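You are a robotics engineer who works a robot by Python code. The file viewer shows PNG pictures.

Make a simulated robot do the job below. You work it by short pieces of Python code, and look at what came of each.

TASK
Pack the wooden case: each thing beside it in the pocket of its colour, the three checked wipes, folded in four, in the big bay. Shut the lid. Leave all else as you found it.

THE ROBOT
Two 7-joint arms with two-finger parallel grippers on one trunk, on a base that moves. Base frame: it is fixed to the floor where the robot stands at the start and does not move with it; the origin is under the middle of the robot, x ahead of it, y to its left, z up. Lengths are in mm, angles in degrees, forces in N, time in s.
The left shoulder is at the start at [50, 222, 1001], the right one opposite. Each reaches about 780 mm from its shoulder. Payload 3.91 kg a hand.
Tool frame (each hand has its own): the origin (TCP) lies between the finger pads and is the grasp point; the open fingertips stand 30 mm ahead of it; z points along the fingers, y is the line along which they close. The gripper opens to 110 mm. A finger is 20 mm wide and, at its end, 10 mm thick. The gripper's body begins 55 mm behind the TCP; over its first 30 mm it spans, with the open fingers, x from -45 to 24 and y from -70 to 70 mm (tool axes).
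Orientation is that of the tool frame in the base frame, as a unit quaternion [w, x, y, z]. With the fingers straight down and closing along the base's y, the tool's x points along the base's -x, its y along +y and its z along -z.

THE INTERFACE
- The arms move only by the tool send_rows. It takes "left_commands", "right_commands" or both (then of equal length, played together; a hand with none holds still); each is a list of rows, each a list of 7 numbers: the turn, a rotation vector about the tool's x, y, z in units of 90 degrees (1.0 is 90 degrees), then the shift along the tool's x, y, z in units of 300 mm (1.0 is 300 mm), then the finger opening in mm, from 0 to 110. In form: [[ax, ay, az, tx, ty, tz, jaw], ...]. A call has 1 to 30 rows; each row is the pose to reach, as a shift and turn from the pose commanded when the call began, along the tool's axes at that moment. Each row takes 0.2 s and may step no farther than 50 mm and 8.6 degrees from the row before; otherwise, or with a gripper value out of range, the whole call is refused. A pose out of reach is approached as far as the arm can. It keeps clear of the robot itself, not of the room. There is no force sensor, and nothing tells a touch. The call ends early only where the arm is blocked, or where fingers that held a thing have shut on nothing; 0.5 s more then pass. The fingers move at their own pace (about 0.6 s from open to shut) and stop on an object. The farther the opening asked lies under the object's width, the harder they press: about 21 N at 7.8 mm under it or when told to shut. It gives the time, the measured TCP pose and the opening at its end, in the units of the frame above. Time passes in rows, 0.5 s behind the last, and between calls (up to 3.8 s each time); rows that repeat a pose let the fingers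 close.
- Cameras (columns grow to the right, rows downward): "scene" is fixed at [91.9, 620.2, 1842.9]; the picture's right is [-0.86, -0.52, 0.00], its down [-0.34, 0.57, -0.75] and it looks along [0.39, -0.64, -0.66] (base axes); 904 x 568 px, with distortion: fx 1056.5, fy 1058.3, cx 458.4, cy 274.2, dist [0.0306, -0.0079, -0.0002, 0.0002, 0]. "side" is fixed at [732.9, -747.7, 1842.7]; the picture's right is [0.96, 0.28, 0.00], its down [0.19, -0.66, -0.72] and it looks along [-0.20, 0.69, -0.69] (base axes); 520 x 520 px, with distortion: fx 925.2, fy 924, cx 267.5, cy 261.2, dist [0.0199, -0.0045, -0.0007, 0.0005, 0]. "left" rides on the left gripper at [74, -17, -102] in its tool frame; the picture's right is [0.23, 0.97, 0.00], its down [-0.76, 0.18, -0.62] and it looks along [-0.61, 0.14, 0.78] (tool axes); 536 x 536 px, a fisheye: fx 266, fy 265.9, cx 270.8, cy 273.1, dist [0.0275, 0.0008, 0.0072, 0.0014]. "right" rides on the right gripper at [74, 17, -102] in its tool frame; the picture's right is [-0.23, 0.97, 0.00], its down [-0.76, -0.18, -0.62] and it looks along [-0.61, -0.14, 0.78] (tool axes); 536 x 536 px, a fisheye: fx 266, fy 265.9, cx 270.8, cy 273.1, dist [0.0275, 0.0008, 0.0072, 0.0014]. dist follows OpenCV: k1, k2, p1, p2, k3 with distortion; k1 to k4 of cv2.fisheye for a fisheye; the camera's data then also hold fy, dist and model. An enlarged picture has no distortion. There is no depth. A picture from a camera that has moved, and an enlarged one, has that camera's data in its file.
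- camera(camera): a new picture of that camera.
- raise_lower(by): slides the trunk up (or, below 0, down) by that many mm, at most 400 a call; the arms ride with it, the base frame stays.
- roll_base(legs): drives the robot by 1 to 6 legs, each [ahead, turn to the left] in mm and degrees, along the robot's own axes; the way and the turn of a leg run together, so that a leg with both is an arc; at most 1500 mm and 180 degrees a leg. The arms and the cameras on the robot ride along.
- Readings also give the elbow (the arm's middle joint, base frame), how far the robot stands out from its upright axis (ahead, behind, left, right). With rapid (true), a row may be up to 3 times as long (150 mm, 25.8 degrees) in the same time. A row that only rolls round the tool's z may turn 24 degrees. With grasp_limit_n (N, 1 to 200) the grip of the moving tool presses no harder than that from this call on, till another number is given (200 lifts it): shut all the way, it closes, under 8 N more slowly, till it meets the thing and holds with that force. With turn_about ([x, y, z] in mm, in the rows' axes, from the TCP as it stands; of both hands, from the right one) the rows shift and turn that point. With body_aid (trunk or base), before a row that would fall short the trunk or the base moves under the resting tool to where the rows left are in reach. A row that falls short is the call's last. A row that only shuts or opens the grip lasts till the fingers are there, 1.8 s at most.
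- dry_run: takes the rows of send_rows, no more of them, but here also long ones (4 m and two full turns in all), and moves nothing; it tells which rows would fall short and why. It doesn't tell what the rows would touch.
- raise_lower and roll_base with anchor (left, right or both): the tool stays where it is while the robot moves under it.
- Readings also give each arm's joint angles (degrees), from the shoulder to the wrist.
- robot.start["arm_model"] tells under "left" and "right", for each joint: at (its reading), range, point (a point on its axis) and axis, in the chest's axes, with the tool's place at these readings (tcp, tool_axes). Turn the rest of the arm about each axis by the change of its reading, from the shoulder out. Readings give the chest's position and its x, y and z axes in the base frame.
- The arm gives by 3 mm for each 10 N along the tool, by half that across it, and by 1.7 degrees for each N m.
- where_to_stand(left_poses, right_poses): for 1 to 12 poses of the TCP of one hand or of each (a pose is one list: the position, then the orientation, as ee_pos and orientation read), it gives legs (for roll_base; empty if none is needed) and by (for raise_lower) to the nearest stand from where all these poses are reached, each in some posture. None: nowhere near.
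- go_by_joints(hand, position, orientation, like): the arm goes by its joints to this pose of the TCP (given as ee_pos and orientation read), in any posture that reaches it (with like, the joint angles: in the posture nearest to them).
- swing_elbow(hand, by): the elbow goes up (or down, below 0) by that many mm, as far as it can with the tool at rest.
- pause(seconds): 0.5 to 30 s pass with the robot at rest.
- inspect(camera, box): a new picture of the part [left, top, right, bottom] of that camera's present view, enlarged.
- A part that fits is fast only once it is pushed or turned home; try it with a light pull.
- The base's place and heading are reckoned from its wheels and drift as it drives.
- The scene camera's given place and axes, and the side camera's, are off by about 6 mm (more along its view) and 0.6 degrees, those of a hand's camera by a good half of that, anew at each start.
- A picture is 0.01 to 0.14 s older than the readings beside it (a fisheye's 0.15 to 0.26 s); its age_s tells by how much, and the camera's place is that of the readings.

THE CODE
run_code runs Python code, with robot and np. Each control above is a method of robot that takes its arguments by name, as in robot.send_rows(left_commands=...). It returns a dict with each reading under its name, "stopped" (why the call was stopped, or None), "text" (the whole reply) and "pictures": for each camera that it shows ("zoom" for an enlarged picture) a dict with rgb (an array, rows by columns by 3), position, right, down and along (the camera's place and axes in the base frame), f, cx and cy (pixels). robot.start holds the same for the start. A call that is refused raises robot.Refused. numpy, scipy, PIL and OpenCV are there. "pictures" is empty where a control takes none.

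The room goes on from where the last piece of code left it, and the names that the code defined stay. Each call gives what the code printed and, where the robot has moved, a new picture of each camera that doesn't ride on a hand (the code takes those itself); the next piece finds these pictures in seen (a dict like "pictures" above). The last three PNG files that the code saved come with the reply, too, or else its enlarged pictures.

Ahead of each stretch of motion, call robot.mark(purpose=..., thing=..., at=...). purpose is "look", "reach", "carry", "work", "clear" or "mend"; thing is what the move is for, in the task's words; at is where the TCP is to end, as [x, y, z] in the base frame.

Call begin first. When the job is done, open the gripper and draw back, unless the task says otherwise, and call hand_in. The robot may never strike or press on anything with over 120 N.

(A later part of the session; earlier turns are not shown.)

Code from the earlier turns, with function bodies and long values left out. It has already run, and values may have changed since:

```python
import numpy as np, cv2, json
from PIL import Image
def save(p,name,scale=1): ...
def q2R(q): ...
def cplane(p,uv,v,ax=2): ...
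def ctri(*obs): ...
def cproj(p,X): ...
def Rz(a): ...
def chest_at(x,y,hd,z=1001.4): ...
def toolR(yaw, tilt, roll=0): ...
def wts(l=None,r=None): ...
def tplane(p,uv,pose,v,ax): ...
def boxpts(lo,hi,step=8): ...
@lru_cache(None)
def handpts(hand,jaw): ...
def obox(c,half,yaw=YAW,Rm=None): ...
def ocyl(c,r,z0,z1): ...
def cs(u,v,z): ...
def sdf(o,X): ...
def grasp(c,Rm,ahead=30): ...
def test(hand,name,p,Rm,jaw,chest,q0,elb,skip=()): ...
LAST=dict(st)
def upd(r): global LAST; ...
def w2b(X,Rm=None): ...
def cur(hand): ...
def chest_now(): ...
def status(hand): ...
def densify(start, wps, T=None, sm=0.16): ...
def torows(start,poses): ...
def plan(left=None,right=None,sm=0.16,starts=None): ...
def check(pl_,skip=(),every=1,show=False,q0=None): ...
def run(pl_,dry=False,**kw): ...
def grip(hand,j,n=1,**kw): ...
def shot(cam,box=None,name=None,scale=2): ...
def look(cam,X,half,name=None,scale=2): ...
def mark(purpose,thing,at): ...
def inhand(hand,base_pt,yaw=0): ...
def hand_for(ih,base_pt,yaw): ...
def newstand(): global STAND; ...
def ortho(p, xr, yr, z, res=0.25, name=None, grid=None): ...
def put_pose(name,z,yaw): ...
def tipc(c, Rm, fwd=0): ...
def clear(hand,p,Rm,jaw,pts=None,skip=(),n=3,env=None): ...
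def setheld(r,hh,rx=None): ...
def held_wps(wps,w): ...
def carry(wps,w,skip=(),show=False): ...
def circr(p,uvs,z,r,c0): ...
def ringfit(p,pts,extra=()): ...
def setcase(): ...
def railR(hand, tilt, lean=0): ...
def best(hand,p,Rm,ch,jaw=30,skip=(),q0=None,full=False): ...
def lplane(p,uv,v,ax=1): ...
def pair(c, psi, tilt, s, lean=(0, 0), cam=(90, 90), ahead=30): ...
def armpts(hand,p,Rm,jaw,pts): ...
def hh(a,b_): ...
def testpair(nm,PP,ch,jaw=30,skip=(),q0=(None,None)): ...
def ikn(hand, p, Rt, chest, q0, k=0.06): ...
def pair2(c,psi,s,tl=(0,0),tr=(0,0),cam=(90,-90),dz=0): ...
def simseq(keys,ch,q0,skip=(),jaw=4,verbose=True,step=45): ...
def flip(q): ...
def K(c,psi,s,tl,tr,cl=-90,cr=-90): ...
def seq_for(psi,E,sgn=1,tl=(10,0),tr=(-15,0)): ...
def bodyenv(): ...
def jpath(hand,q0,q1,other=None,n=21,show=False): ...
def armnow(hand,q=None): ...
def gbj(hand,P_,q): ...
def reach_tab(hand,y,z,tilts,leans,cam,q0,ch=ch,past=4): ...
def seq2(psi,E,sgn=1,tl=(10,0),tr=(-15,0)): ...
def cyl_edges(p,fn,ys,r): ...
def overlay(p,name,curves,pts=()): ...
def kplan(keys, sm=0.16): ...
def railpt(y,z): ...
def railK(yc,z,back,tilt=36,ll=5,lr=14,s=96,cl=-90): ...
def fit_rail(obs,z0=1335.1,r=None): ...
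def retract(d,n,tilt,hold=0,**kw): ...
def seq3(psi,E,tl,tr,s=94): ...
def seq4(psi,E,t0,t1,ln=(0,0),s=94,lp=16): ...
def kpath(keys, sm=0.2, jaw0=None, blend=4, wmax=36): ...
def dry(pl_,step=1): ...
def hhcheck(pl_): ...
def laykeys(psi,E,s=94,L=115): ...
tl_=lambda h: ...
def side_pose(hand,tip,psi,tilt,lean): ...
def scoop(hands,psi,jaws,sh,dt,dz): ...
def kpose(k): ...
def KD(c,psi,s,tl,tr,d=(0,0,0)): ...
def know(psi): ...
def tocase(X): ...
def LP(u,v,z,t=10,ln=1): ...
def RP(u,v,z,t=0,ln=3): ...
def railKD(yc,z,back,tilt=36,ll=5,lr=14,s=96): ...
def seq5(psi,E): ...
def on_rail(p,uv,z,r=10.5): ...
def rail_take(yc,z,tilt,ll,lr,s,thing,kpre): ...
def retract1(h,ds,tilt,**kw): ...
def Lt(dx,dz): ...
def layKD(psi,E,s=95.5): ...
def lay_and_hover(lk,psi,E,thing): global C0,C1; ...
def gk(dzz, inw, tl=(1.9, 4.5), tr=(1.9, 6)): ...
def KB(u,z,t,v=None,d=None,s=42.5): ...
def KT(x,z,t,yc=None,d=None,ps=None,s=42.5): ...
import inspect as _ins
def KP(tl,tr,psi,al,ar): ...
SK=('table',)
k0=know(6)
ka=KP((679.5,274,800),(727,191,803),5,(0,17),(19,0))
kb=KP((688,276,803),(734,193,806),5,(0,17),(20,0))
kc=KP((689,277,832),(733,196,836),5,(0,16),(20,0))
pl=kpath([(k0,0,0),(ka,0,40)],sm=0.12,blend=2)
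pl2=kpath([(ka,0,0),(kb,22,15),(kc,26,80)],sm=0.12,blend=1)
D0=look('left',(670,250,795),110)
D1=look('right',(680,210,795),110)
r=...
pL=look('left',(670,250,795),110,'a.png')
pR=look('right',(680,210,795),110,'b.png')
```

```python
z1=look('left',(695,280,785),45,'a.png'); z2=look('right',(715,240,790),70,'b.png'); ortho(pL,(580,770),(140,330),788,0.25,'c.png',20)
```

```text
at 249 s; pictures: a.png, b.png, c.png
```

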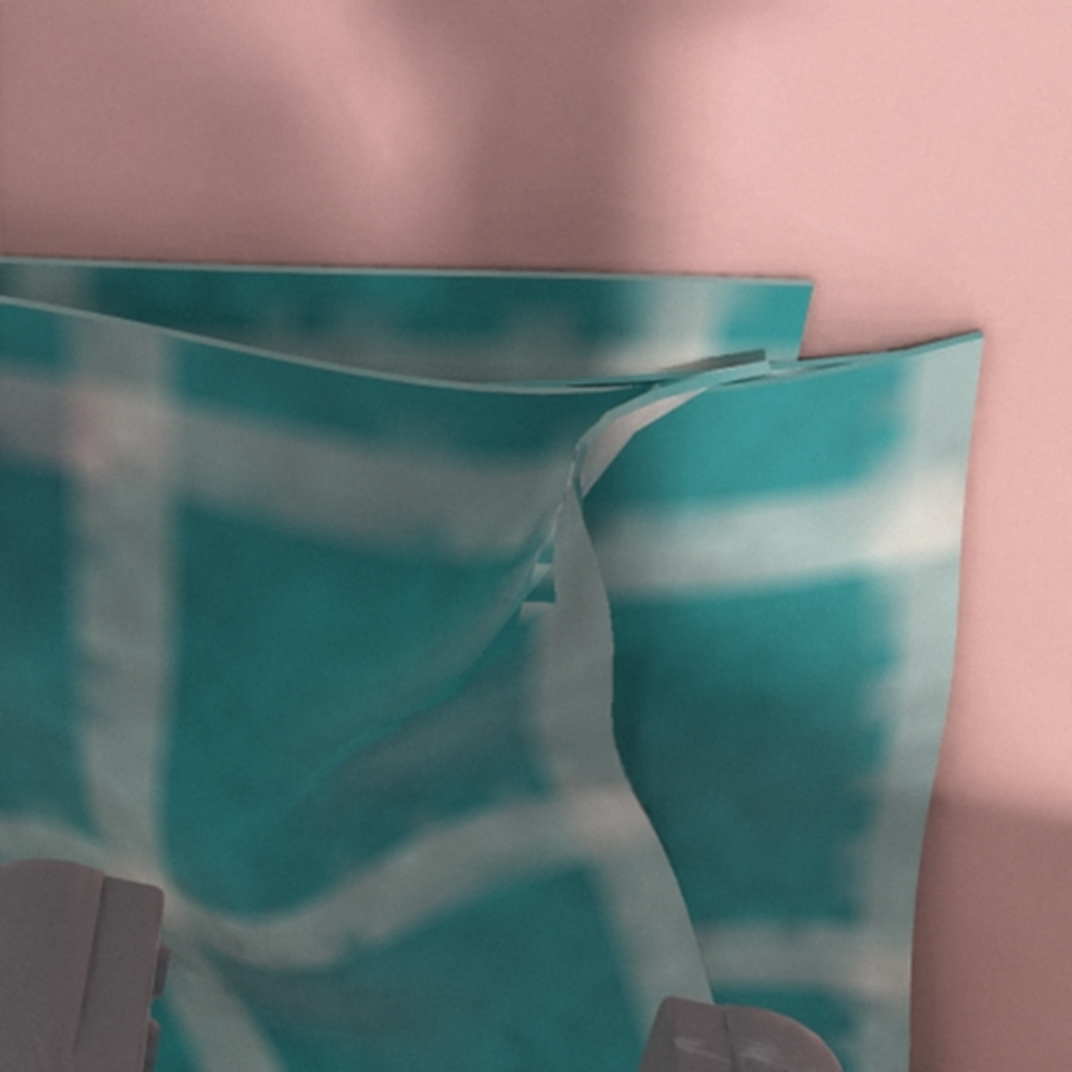

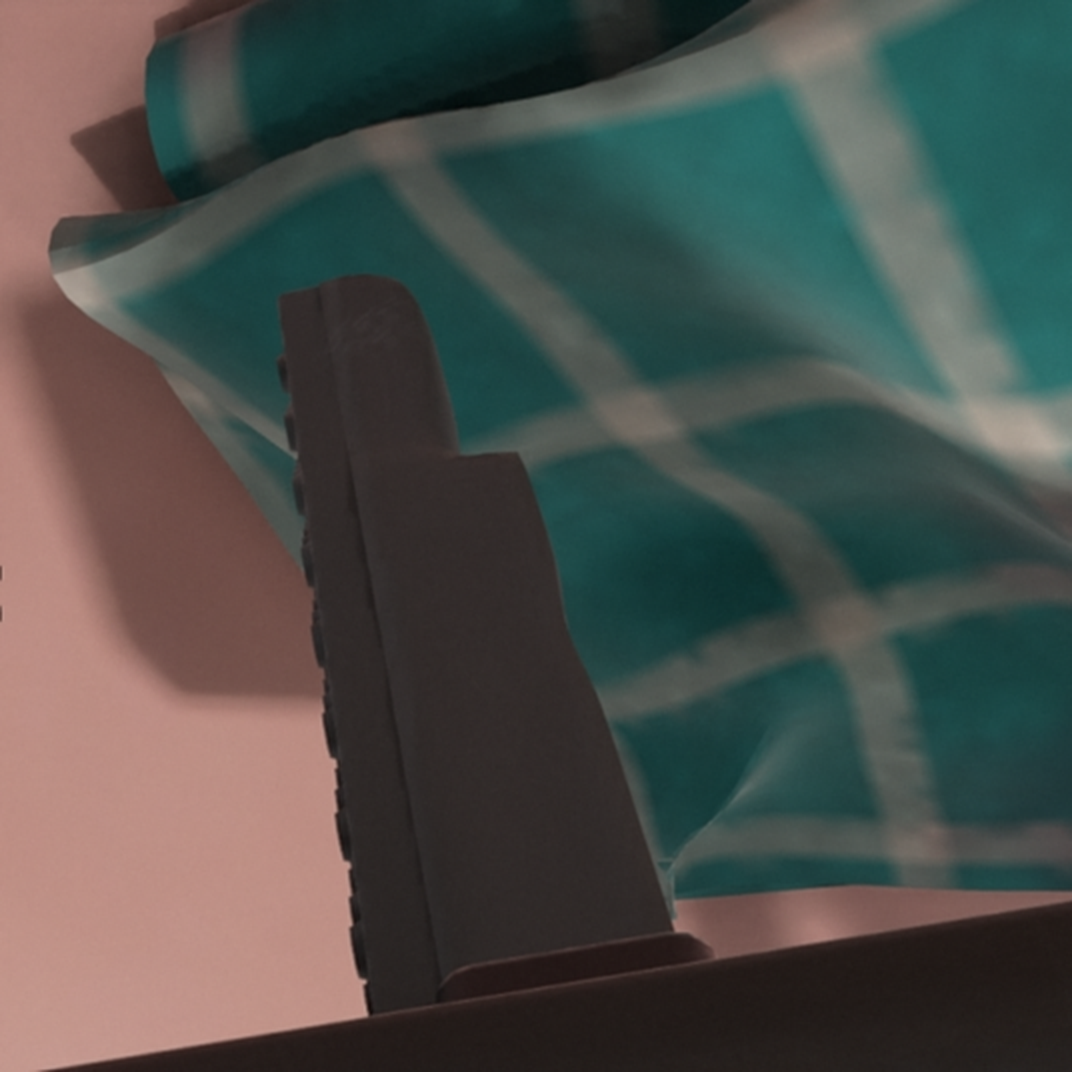

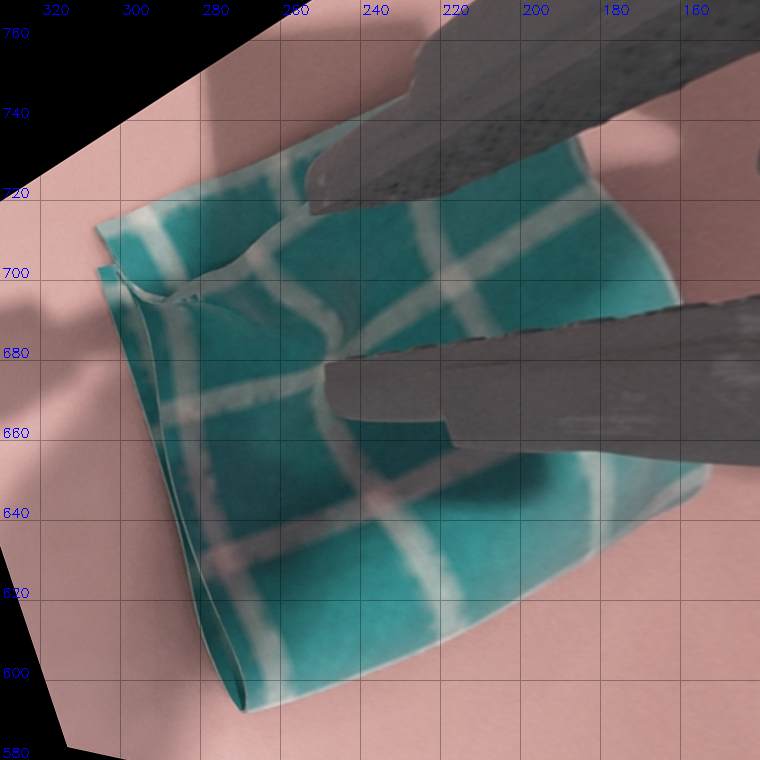

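```python
import linecache
ks=[k for k in linecache.cache if 'scoop(' in ''.join(linecache.cache[k][2] if len(linecache.cache[k])>2 else [])]
print(ks)
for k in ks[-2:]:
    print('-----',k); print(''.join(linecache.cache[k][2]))
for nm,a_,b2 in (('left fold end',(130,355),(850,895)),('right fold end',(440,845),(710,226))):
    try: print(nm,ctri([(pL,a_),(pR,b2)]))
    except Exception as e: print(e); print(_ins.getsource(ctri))
```

```text
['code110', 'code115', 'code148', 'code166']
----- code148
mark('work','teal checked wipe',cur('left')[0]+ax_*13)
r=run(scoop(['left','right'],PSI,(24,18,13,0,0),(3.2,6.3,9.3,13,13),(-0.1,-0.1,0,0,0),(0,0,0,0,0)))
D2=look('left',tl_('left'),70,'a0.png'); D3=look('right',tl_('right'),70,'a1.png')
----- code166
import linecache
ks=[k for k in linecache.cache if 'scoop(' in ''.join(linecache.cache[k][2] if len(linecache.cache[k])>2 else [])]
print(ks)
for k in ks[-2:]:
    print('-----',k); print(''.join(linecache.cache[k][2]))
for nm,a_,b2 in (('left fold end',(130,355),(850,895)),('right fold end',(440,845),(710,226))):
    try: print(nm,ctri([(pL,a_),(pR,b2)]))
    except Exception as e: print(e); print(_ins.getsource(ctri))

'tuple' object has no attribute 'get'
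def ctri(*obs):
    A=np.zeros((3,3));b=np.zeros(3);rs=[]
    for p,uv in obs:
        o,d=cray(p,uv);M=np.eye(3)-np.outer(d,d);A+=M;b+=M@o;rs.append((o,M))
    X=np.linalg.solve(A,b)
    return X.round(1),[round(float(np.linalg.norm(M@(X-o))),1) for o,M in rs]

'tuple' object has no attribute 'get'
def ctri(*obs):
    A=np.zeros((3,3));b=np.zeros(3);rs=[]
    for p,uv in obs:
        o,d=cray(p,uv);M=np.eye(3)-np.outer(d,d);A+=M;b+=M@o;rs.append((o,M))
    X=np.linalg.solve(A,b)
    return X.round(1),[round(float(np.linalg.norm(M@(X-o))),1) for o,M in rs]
at 249 s; pictures: none, as the robot has not moved
```

```python
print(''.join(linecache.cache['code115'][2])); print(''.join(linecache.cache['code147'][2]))
print('left end',ctri((pL,(130,355)),(pR,(850,900)))); print('right end',ctri((pL,(440,845)),(pR,(710,226))))
print('left end 2 views',ctri((pL,(130,355)),(D0,(52,315))))
for uv in ((130,355),(200,345),(260,335)): print(uv,[cplane(pL,uv,z).round(1)[:2] for z in (779,785,791)])
for uv in ((710,226),(745,400),(790,580),(830,740),(858,870)): print(uv,[cplane(pR,uv,z).round(1)[:2] for z in (779,785,791)])
for uv in ((180,460),(265,620),(370,765),(420,830)): print(uv,[cplane(pL,uv,z).round(1)[:2] for z in (779,785,791,797)])
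ortho(pR,(570,770),(120,320),786,0.25,'b.png',20); look('side',(670,230,785),45,'a.png')
```

```text
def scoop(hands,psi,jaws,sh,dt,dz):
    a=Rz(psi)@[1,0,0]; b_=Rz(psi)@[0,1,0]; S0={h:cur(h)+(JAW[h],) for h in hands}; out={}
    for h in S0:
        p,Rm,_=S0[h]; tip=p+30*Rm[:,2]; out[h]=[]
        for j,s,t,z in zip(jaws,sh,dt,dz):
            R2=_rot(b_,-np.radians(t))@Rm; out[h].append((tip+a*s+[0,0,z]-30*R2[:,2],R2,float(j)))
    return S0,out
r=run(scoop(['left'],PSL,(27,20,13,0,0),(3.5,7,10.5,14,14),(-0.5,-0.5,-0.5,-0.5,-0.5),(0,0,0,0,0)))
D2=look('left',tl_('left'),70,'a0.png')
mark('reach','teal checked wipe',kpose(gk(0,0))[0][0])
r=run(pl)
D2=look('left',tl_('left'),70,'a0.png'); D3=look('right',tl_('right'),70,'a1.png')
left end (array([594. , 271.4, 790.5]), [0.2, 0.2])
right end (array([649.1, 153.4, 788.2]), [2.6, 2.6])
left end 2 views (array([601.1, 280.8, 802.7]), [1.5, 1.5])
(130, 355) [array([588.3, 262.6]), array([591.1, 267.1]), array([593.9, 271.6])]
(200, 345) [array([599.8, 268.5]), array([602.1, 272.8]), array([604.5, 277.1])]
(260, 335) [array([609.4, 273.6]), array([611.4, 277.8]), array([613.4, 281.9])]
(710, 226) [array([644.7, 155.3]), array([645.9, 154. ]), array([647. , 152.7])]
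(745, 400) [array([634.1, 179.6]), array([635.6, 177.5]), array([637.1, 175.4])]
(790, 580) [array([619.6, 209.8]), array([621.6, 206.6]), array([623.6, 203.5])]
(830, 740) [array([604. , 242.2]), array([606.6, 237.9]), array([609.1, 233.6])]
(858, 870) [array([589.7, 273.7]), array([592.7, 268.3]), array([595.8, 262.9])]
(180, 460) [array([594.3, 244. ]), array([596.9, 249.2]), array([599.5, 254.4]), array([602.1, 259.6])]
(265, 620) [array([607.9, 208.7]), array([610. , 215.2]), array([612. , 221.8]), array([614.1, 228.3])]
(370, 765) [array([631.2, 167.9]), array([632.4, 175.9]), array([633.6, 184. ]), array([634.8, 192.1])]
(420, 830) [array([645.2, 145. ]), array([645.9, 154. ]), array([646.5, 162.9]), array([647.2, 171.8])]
at 249 s; pictures: b.png, a.png
```

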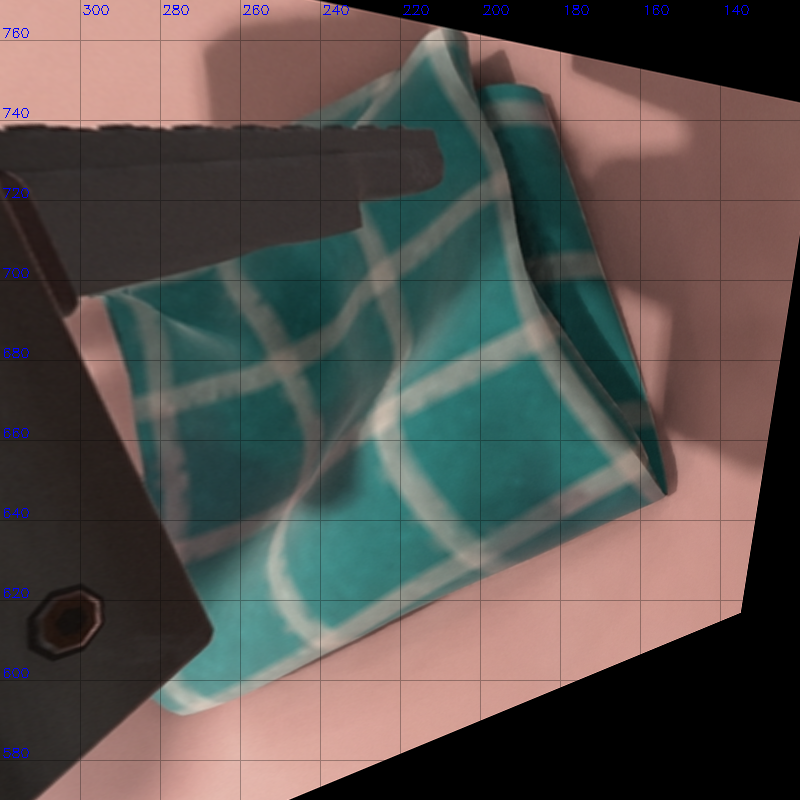

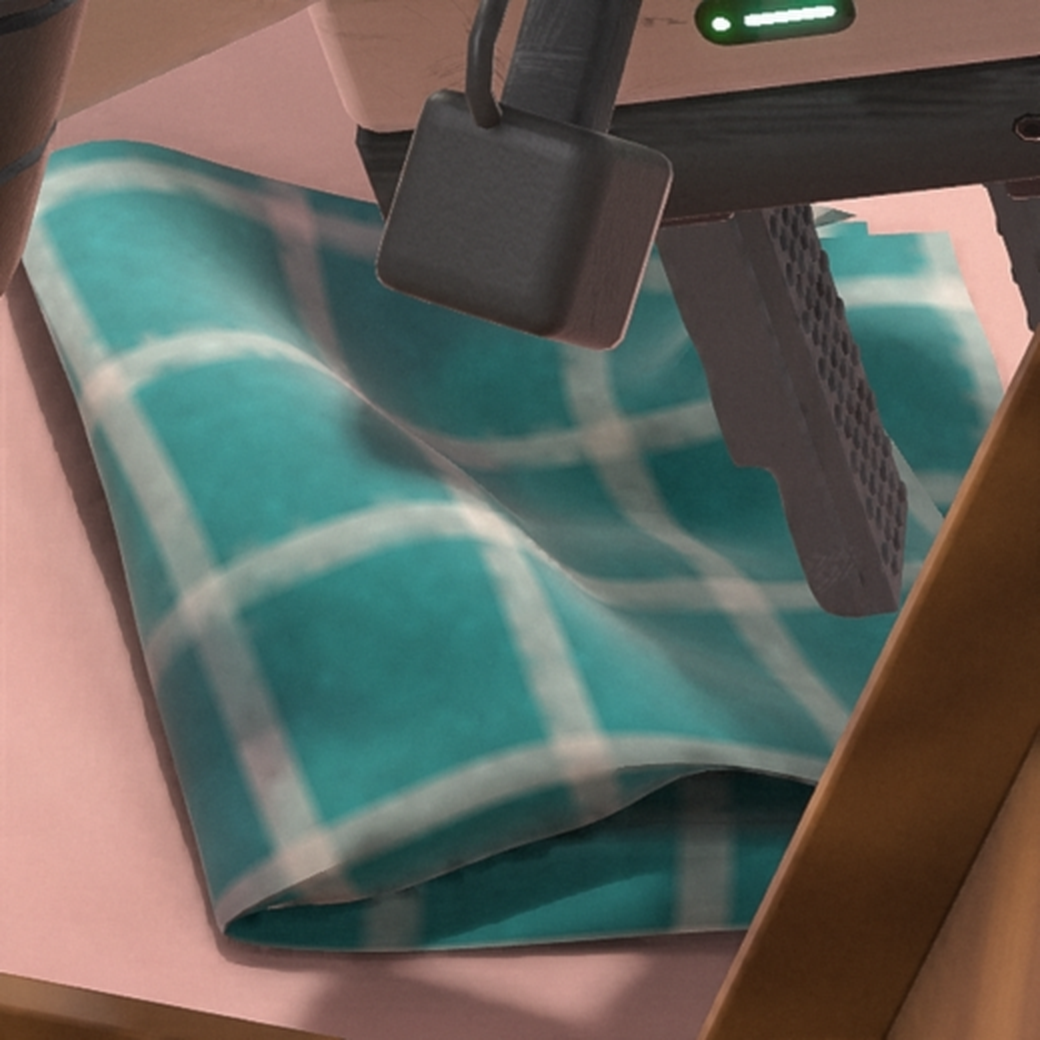

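```python
PSI=21; ax_=Rz(PSI)@[1,0,0]
GL=np.array([599.5,252,780.8])+ax_*11; GR=np.array([638,172.3,781.3])+ax_*11
def gk(dz,dt=0): return KP(GL+[0,0,dz],GR+[0,0,dz],PSI,(3.5+dt,7),(3.5+dt,4))
k0=know(5)
km=KP((650,268,845),(690,188,846),12,(2,12),(12,2))
pl=kpath([(k0,26,0),(km,28,130),(gk(38),30,120),(gk(30),30,50)]); hhcheck(pl); dry(pl)
pl2=kpath([(gk(30),30,0),(gk(0),30,40)],blend=1); hhcheck(pl2)
print(gk(0).round(1))
ch=chest_now()
for dz in (0,30,80,130):
    p,Rm=kpose(gk(dz))[1]; q,e,pts=ikn('right',p+ax_*13,Rm,ch,np.array(LAST['right_joint angles'])); print(dz,e.round(1),q.round(0),clear('right',p+ax_*13,Rm,0,pts,SK,n=3))
```

```text
start off by [np.float64(0.0), np.float64(0.0)] rows 8
hand-hand (np.float64(16.0), 6) margins {'left': (np.float64(29.0), 'j3', 3), 'right': (np.float64(11.0), 'j2', 0)} clear {'left': (148.4, 'body', 'cL', 7), 'right': (25.2, 'cam', 'lidL', 0)} end q {'left': array([  76.,   49., -118.,  115.,   57.,  -54.,    7.]), 'right': array([  73.,   -5., -111.,   74.,   76.,  -62.,  -24.])}
every row is in reach
start off by [np.float64(88.3), np.float64(81.6)] rows 7
hand-hand (np.float64(16.0), 0) margins {'left': (np.float64(28.0), 'j3', 0), 'right': (np.float64(16.0), 'j2', 4)} clear {'left': (140.8, 'body', 'cL', 6), 'right': (29.5, 'cam', 'lidL', 6)} end q {'left': array([  72.,   47., -118.,  110.,   54.,  -51.,    7.]), 'right': array([  70.,   -7., -113.,   69.,   75.,  -59.,  -26.])}
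[629.  216.1 781.   21.   44.1   3.5   7.    3.5   4.   90.  -90.   -3.4  -1.3  -0.2]
0 0.0 [  70.   -8. -114.   64.   79.  -58.  -29.] [(17.4, 'cam', 'lidL'), (32.4, 'cam', 'lidB'), (35.0, 'cam', 'lidP')]
30 0.0 [  74.   -7. -112.   70.   80.  -61.  -27.] [(22.3, 'cam', 'lidL'), (39.9, 'cam', 'lidP'), (56.0, 'fore', 'lidL')]
80 0.0 [  80.   -5. -109.   76.   82.  -65.  -25.] [(30.5, 'cam', 'lidL'), (48.1, 'cam', 'lidP'), (61.6, 'fore', 'lidT')]
130 0.0 [  85.   -3. -106.   81.   86.  -69.  -23.] [(38.6, 'cam', 'lidL'), (46.9, 'cam', 'lidT'), (56.3, 'cam', 'lidP')]
at 249 s; pictures: scene, side
```

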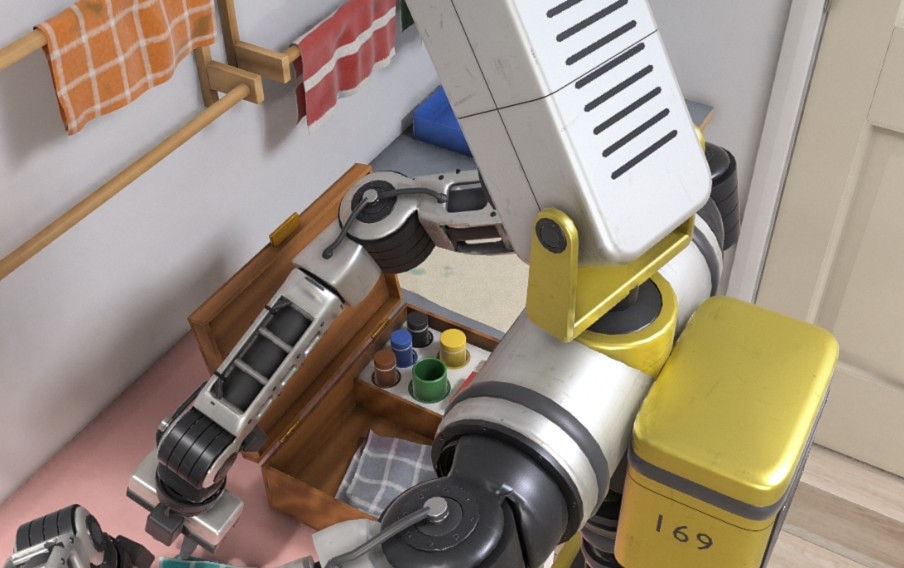

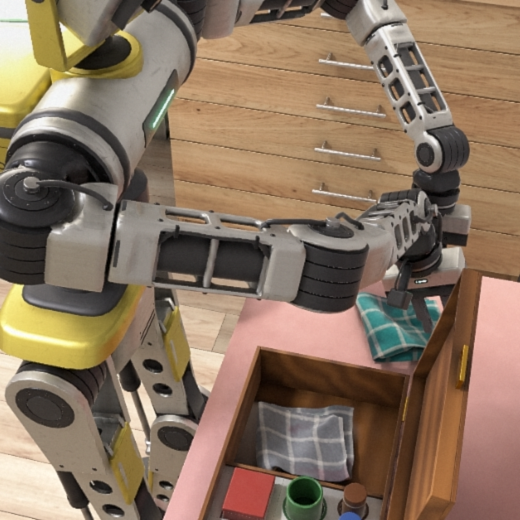

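```python
PSI=19; ax_=Rz(PSI)@[1,0,0]
GL=np.array([599.5,252,780.8])+ax_*11; GR=np.array([638,172.3,781.3])+ax_*11
def gk(dz,dt=0): return KP(GL+[0,0,dz],GR+[0,0,dz],PSI,(3.5+dt,6.5),(3.5+dt,4.5))
pl=kpath([(know(5),26,0),(km,28,130),(gk(42),30,120),(gk(32),30,50)]); hhcheck(pl)
mark('reach','teal checked wipe',kpose(gk(0))[0][0]); r=run(pl)
pL=look('left',(630,240,790),90,'a.png'); pR=look('right',(650,190,790),90,'b.png')
```

```text
start off by [np.float64(0.0), np.float64(0.0)] rows 8
hand-hand (np.float64(16.0), 5) margins {'left': (np.float64(29.0), 'j3', 3), 'right': (np.float64(11.0), 'j2', 0)} clear {'left': (148.5, 'body', 'cL', 7), 'right': (25.2, 'cam', 'lidL', 0)} end q {'left': array([  76.,   49., -118.,  115.,   58.,  -54.,    5.]), 'right': array([  73.,   -4., -111.,   74.,   76.,  -62.,  -22.])}
left err [-0.2  0.3 -1.2] deg [ 0.3  0.  -0.4]
left p [606.9 258.5 841.4] tip [609.7 256.  811.6] z [ 0.09 -0.08 -0.99] y [0.95 0.32 0.06] grip 28.8 q [76.7, 48.8, -118.8, 115.0, 57.8, -54.2, 4.9] elb [501.0, 507.0, 1182.0] chest [269.0, 61.4, 1238.9] t 250.8
right err [-0.7 -1.   0.1] deg [0.  0.3 0.2]
right p [646.8 172.  843.3] tip [647.6 174.9 813.4] z [ 0.03  0.09 -0.99] y [-0.94 -0.33 -0.06] grip 29.2 q [74.8, -4.9, -112.8, 74.6, 78.6, -60.3, -22.0] elb [609.0, -102.0, 1154.0] chest [269.0, 61.4, 1238.9] t 250.8
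at 251 s; pictures: scene, side, a.png, b.png
```

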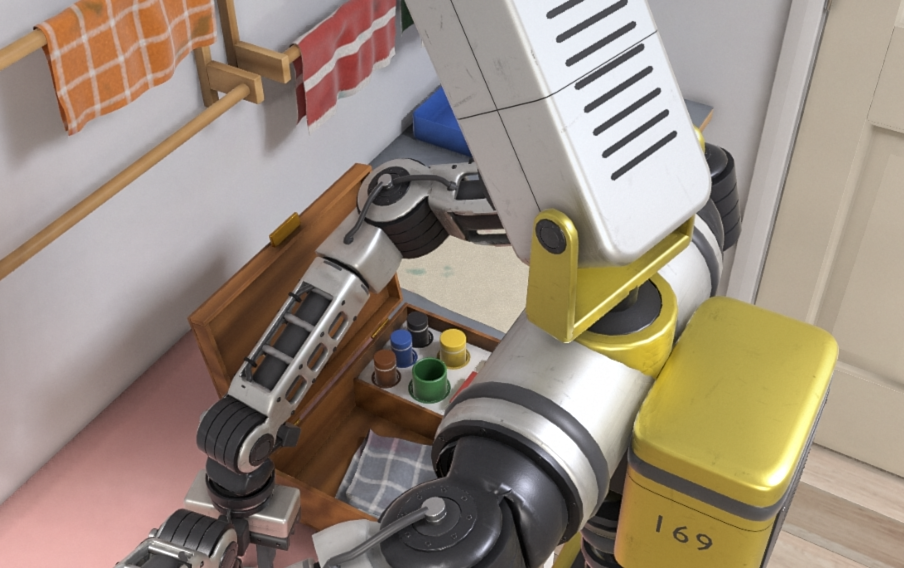

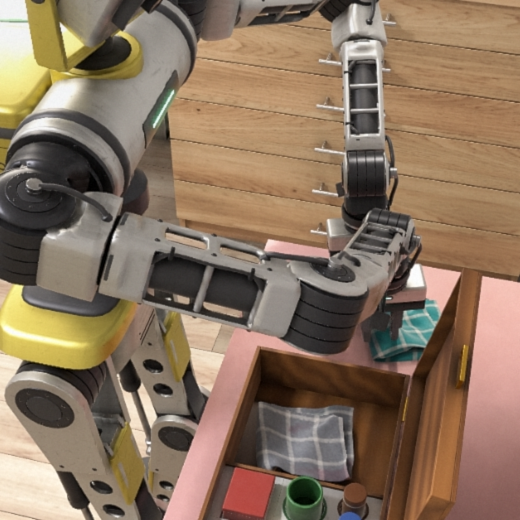

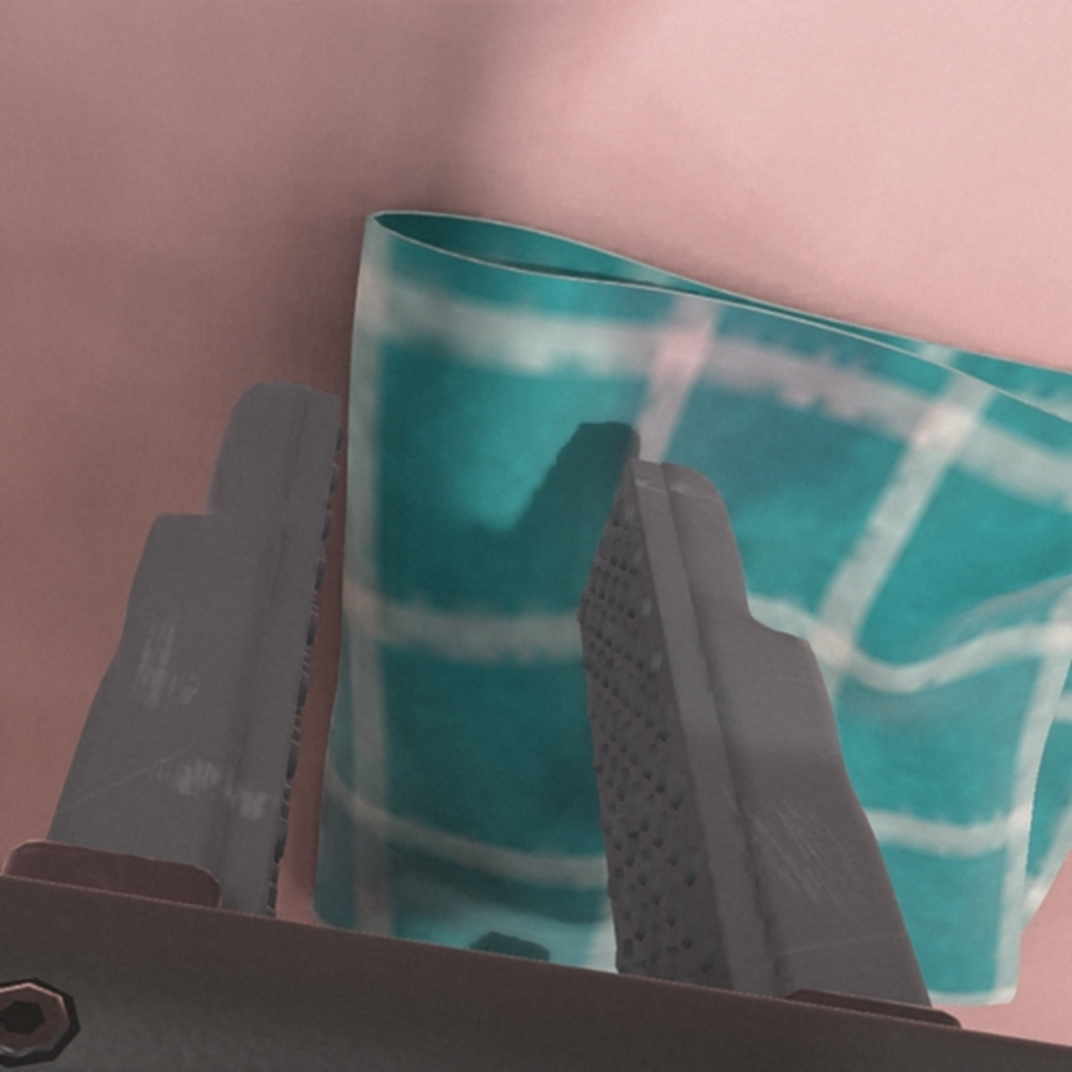

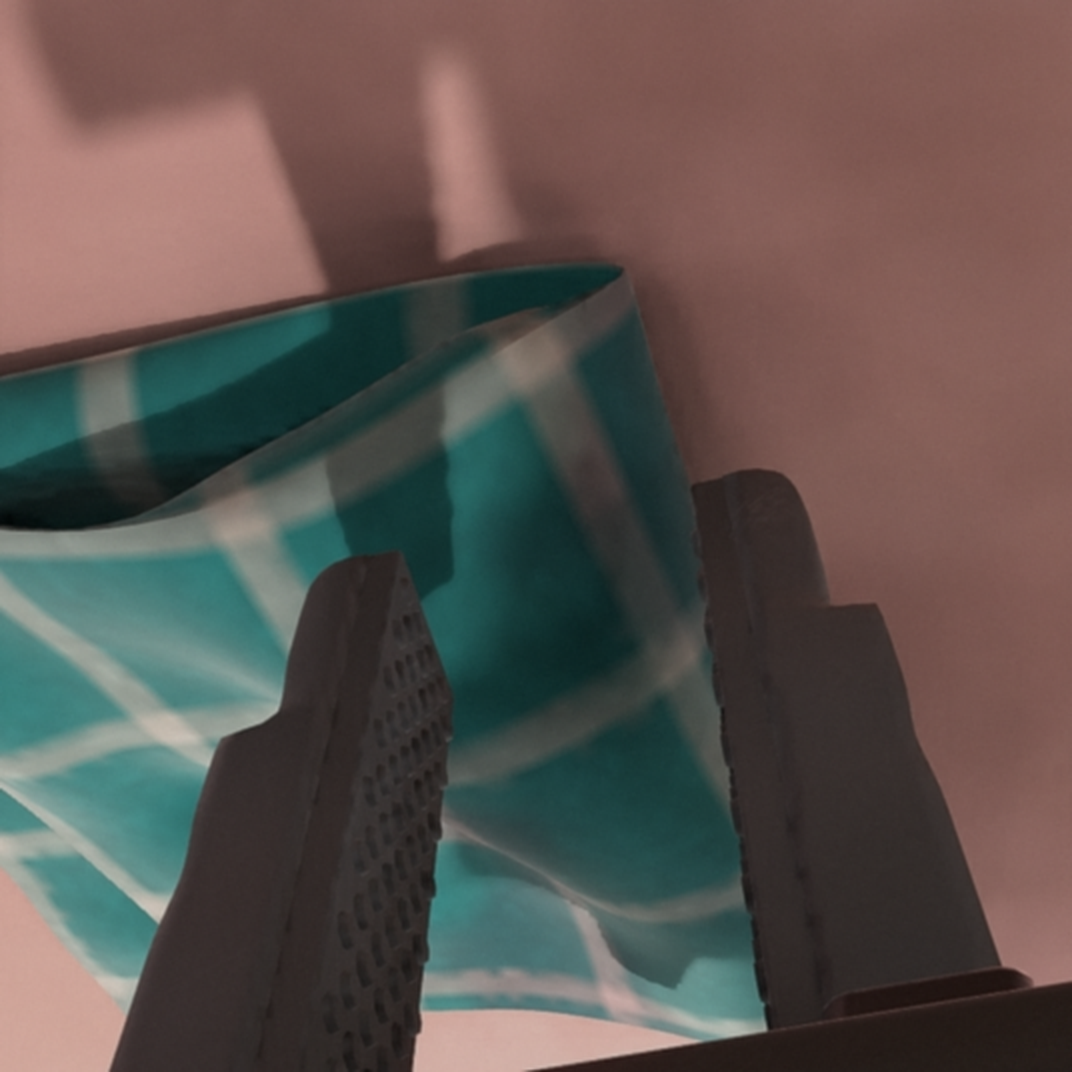

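```python
def foot(p,G,jaw,z,name,psi=None):
    psi=PSI if psi is None else psi
    a=Rz(psi)@[1,0,0]; b_=Rz(psi)@[0,1,0]; im=cv2.resize(p['rgb'],None,fx=p['scale'],fy=p['scale'],interpolation=cv2.INTER_CUBIC).copy()
    for sg in (-1,1):
        P_=np.array([np.r_[G[:2],z]+a*sg*(jaw/2+i)+b_*j for i,j in ((0,-10),(10,-10),(10,10),(0,10))]); uv=cproj(p,P_)
        cv2.polylines(im,[uv.round().astype(np.int32)],True,(255,255,0),1)
    Image.fromarray(im).save(name)
foot(pL,GL,30,788,'a.png'); foot(pR,GR,30,786,'b.png')
```

```text
at 251 s; pictures: a.png, b.png
```

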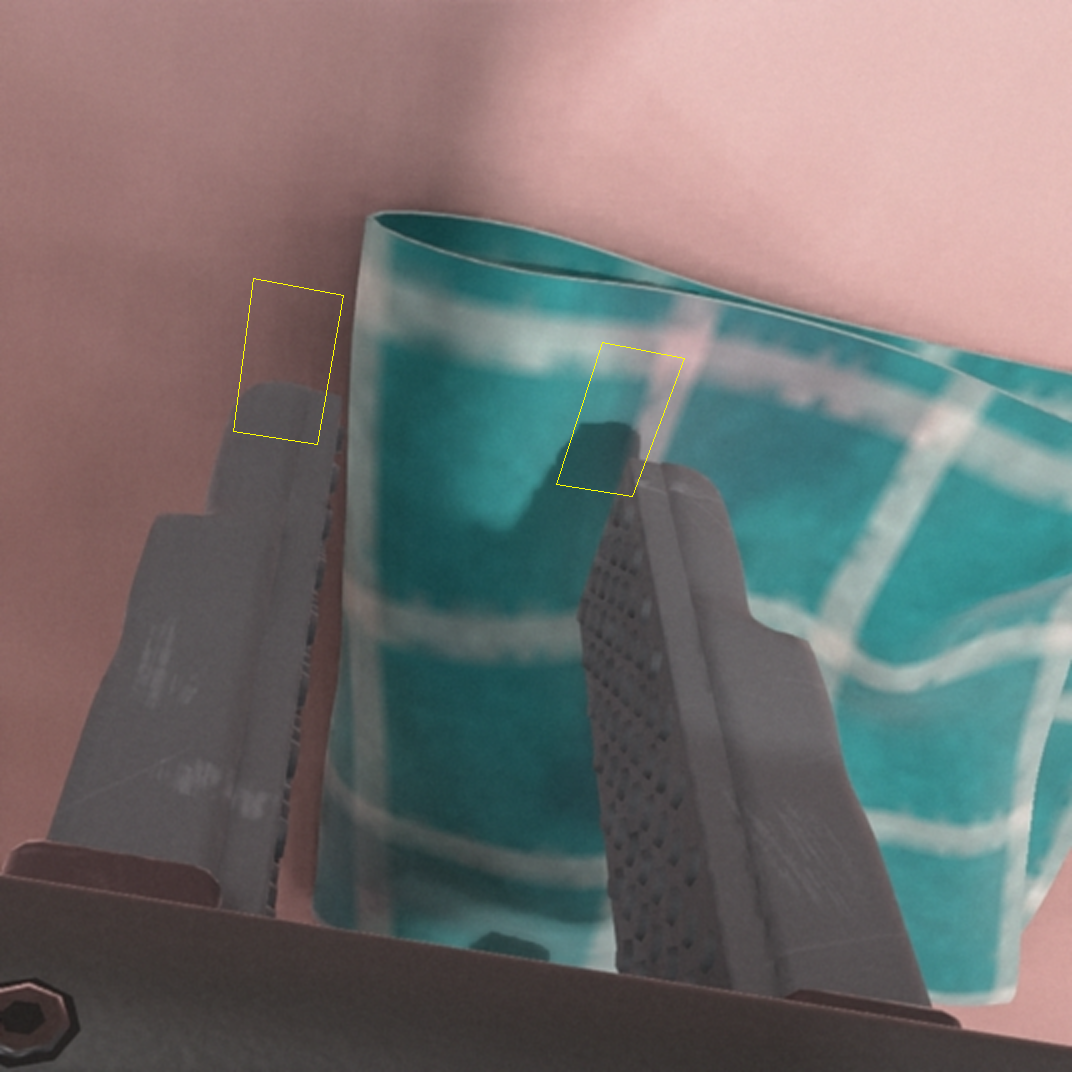

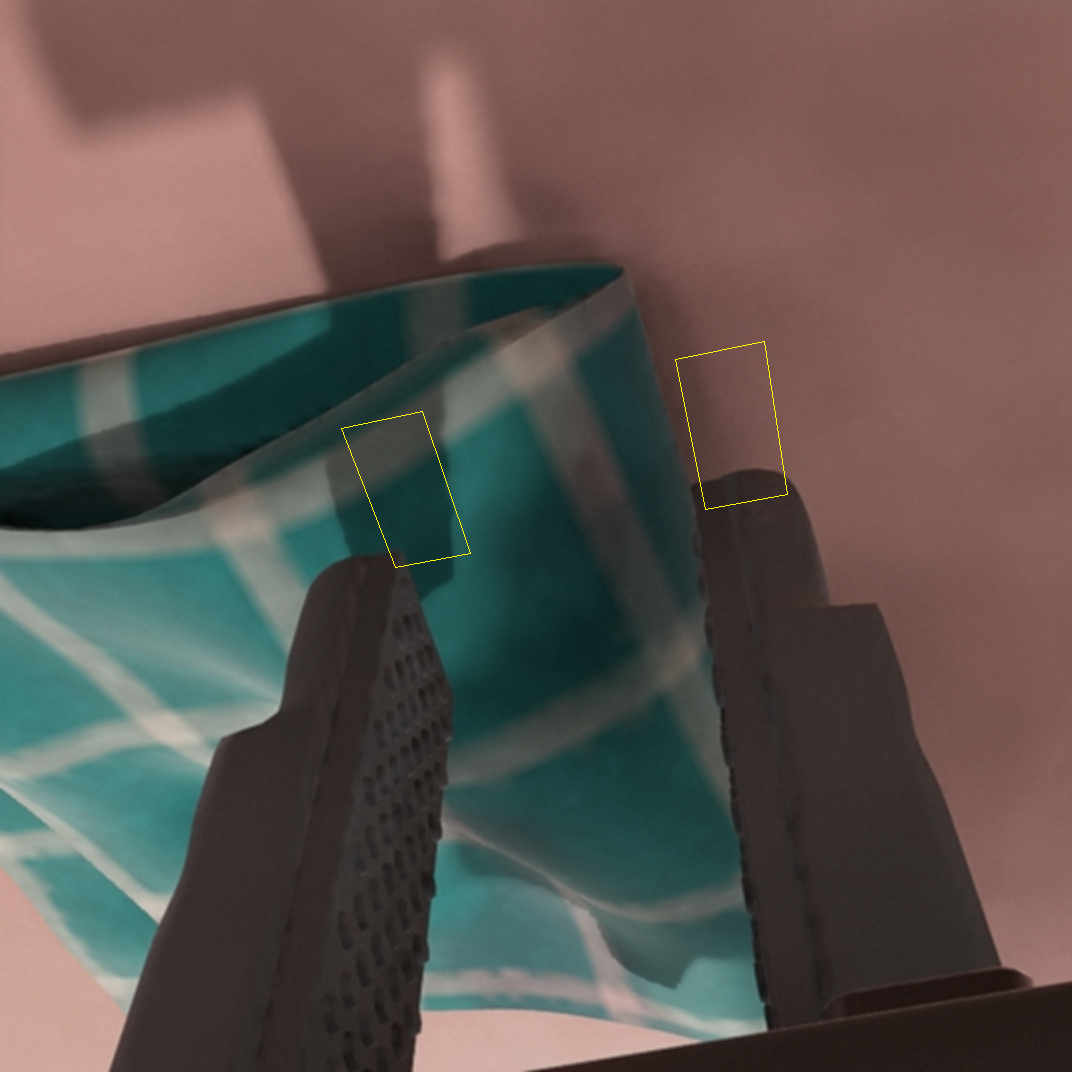

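```python
GL=GL-ax_*3.2+Rz(PSI)@[0,-1,0]; GR=GR-ax_*3.2+Rz(PSI)@[0,-0.5,0]
pl=kpath([(know(PSI),30,0),(gk(20),30,45),(gk(0),30,30)],sm=0.12,blend=2); hhcheck(pl)
mark('reach','teal checked wipe',kpose(gk(0))[0][0]); r=run(pl)
pL=look('left',tl_('left'),70,'a.png'); pR=look('right',tl_('right'),70,'b.png')
```

```text
start off by [np.float64(0.0), np.float64(0.0)] rows 7
hand-hand (np.float64(16.0), 0) margins {'left': (np.float64(28.0), 'j3', 0), 'right': (np.float64(17.0), 'j2', 3)} clear {'left': (138.3, 'body', 'cL', 5), 'right': (35.4, 'cam', 'lidL', 6)} end q {'left': array([  72.,   47., -118.,  111.,   54.,  -52.,    6.]), 'right': array([  70.,   -6., -113.,   70.,   75.,  -59.,  -23.])}
left err [-0.1  0.5  1.5] deg [-0.1 -0.2  0.2]
left p [604.3 256.7 812.1] tip [607.2 254.1 782.4] z [ 0.1  -0.09 -0.99] y [0.94 0.33 0.07] grip 28.6 q [72.3, 46.9, -119.1, 111.1, 54.1, -51.1, 6.6] elb [503.0, 500.0, 1164.0] chest [268.5, 61.2, 1239.0] t 252.3
right err [0.6 0.7 1.1] deg [-0.   0.1  0.2]
right p [645.2 172.2 812.3] tip [646.1 175.1 782.4] z [ 0.03  0.09 -0.99] y [-0.94 -0.33 -0.06] grip 29.2 q [70.6, -6.3, -114.3, 69.8, 76.6, -57.9, -23.5] elb [601.0, -96.0, 1134.0] chest [268.5, 61.2, 1239.0] t 252.3
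at 252 s; pictures: scene, side, a.png, b.png
```

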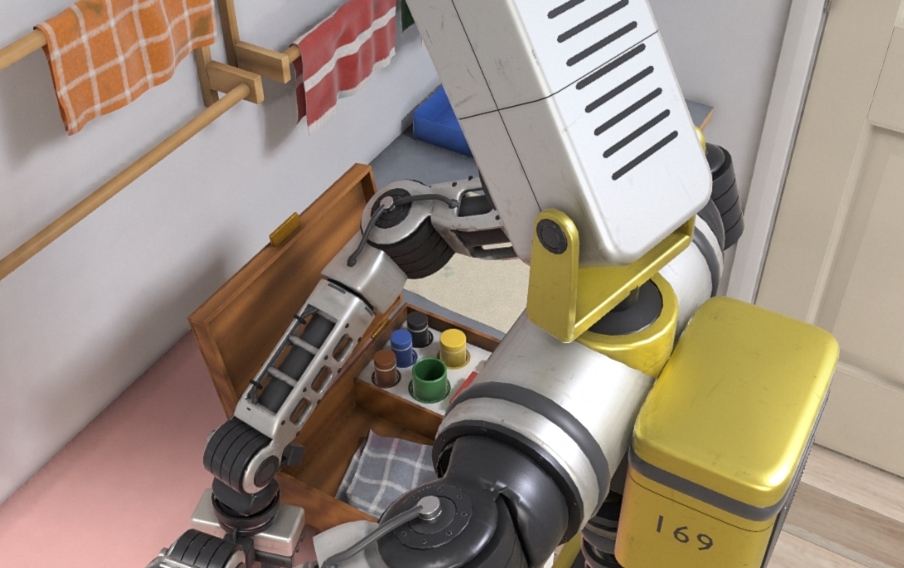

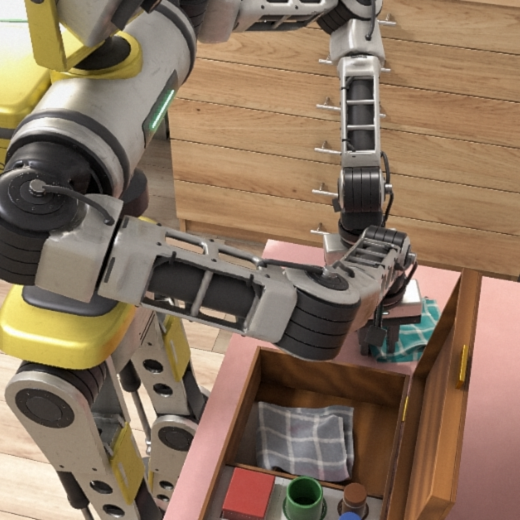

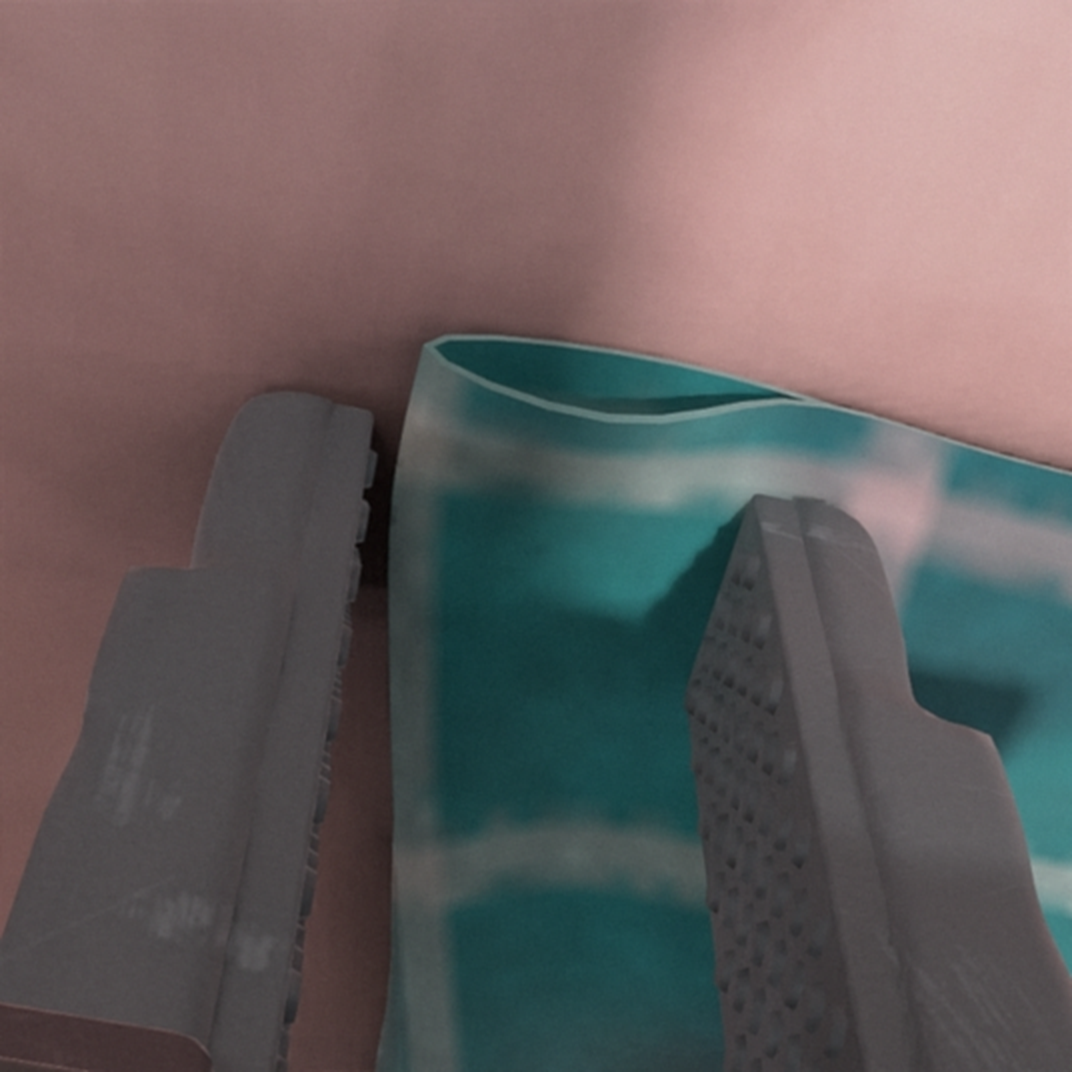

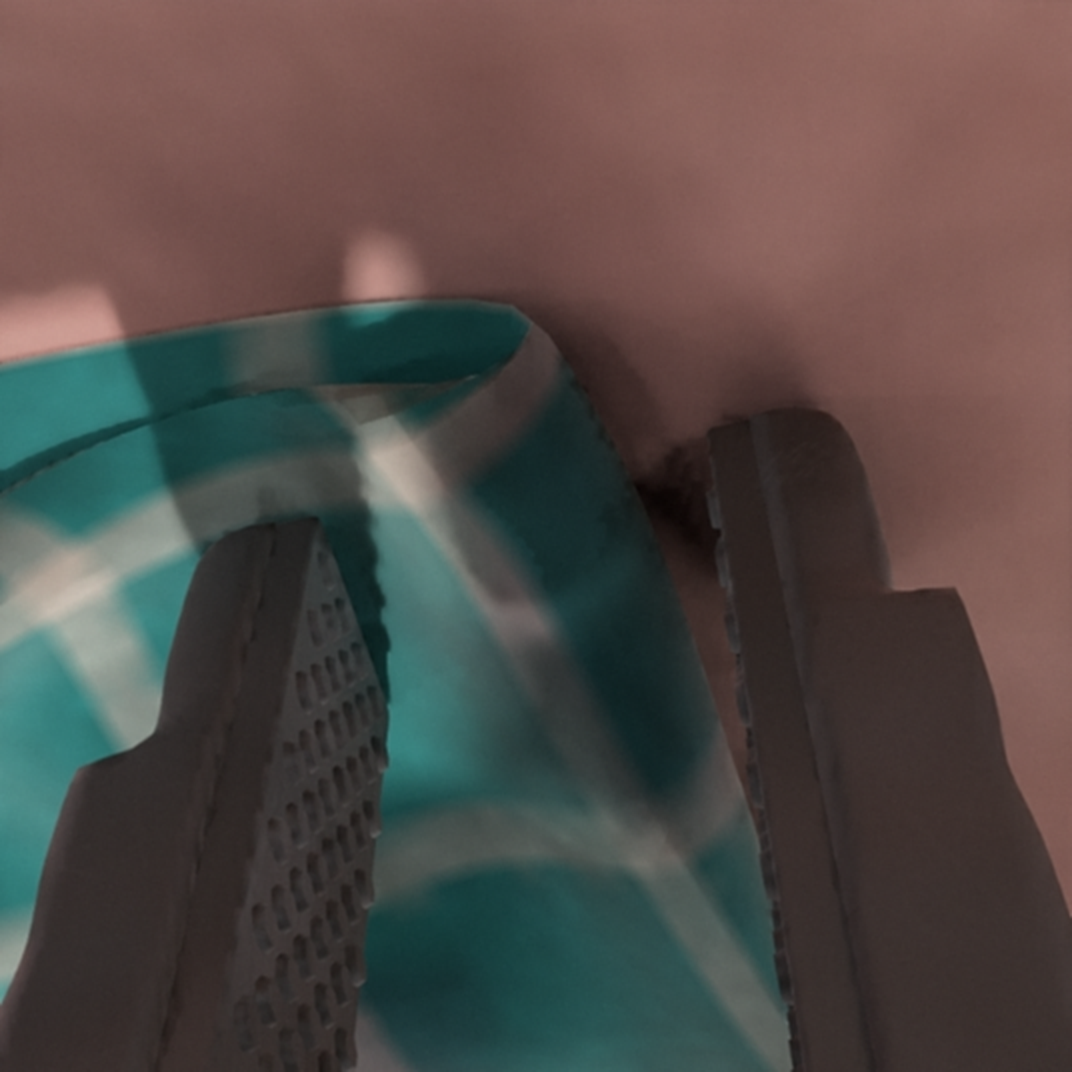

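```python
mark('work','teal checked wipe',cur('left')[0]+ax_*13)
r=run(scoop(['left','right'],PSI,(24,18,13,0,0),(3.0,6.0,8.6,12,12),(0,0,0,0,0),(0,0,0,0,0)))
pL=look('left',tl_('left'),70,'a.png'); pR=look('right',tl_('right'),70,'b.png')
```

```text
left err [-0.3 -1.   0.1] deg [ 0.  -0.2 -0.2]
left p [615.3 259.6 812.2] tip [618.3 257.  782.5] z [ 0.1  -0.09 -0.99] y [0.94 0.33 0.07] grip 2.2 q [73.7, 46.2, -119.9, 109.1, 56.1, -49.8, 4.9] elb [507.0, 497.0, 1168.0] chest [268.4, 61.1, 1239.1] t 253.7
right err [-0.1 -0.8  0.4] deg [ 0.  -0.1 -0.3]
right p [656.4 175.3 812.7] tip [657.4 178.2 782.8] z [ 0.03  0.09 -0.99] y [-0.94 -0.32 -0.06] grip 4.5 q [70.3, -7.1, -113.6, 66.6, 77.5, -58.0, -25.9] elb [599.0, -91.0, 1133.0] chest [268.4, 61.1, 1239.1] t 253.7
at 254 s; pictures: scene, side, a.png, b.png
```

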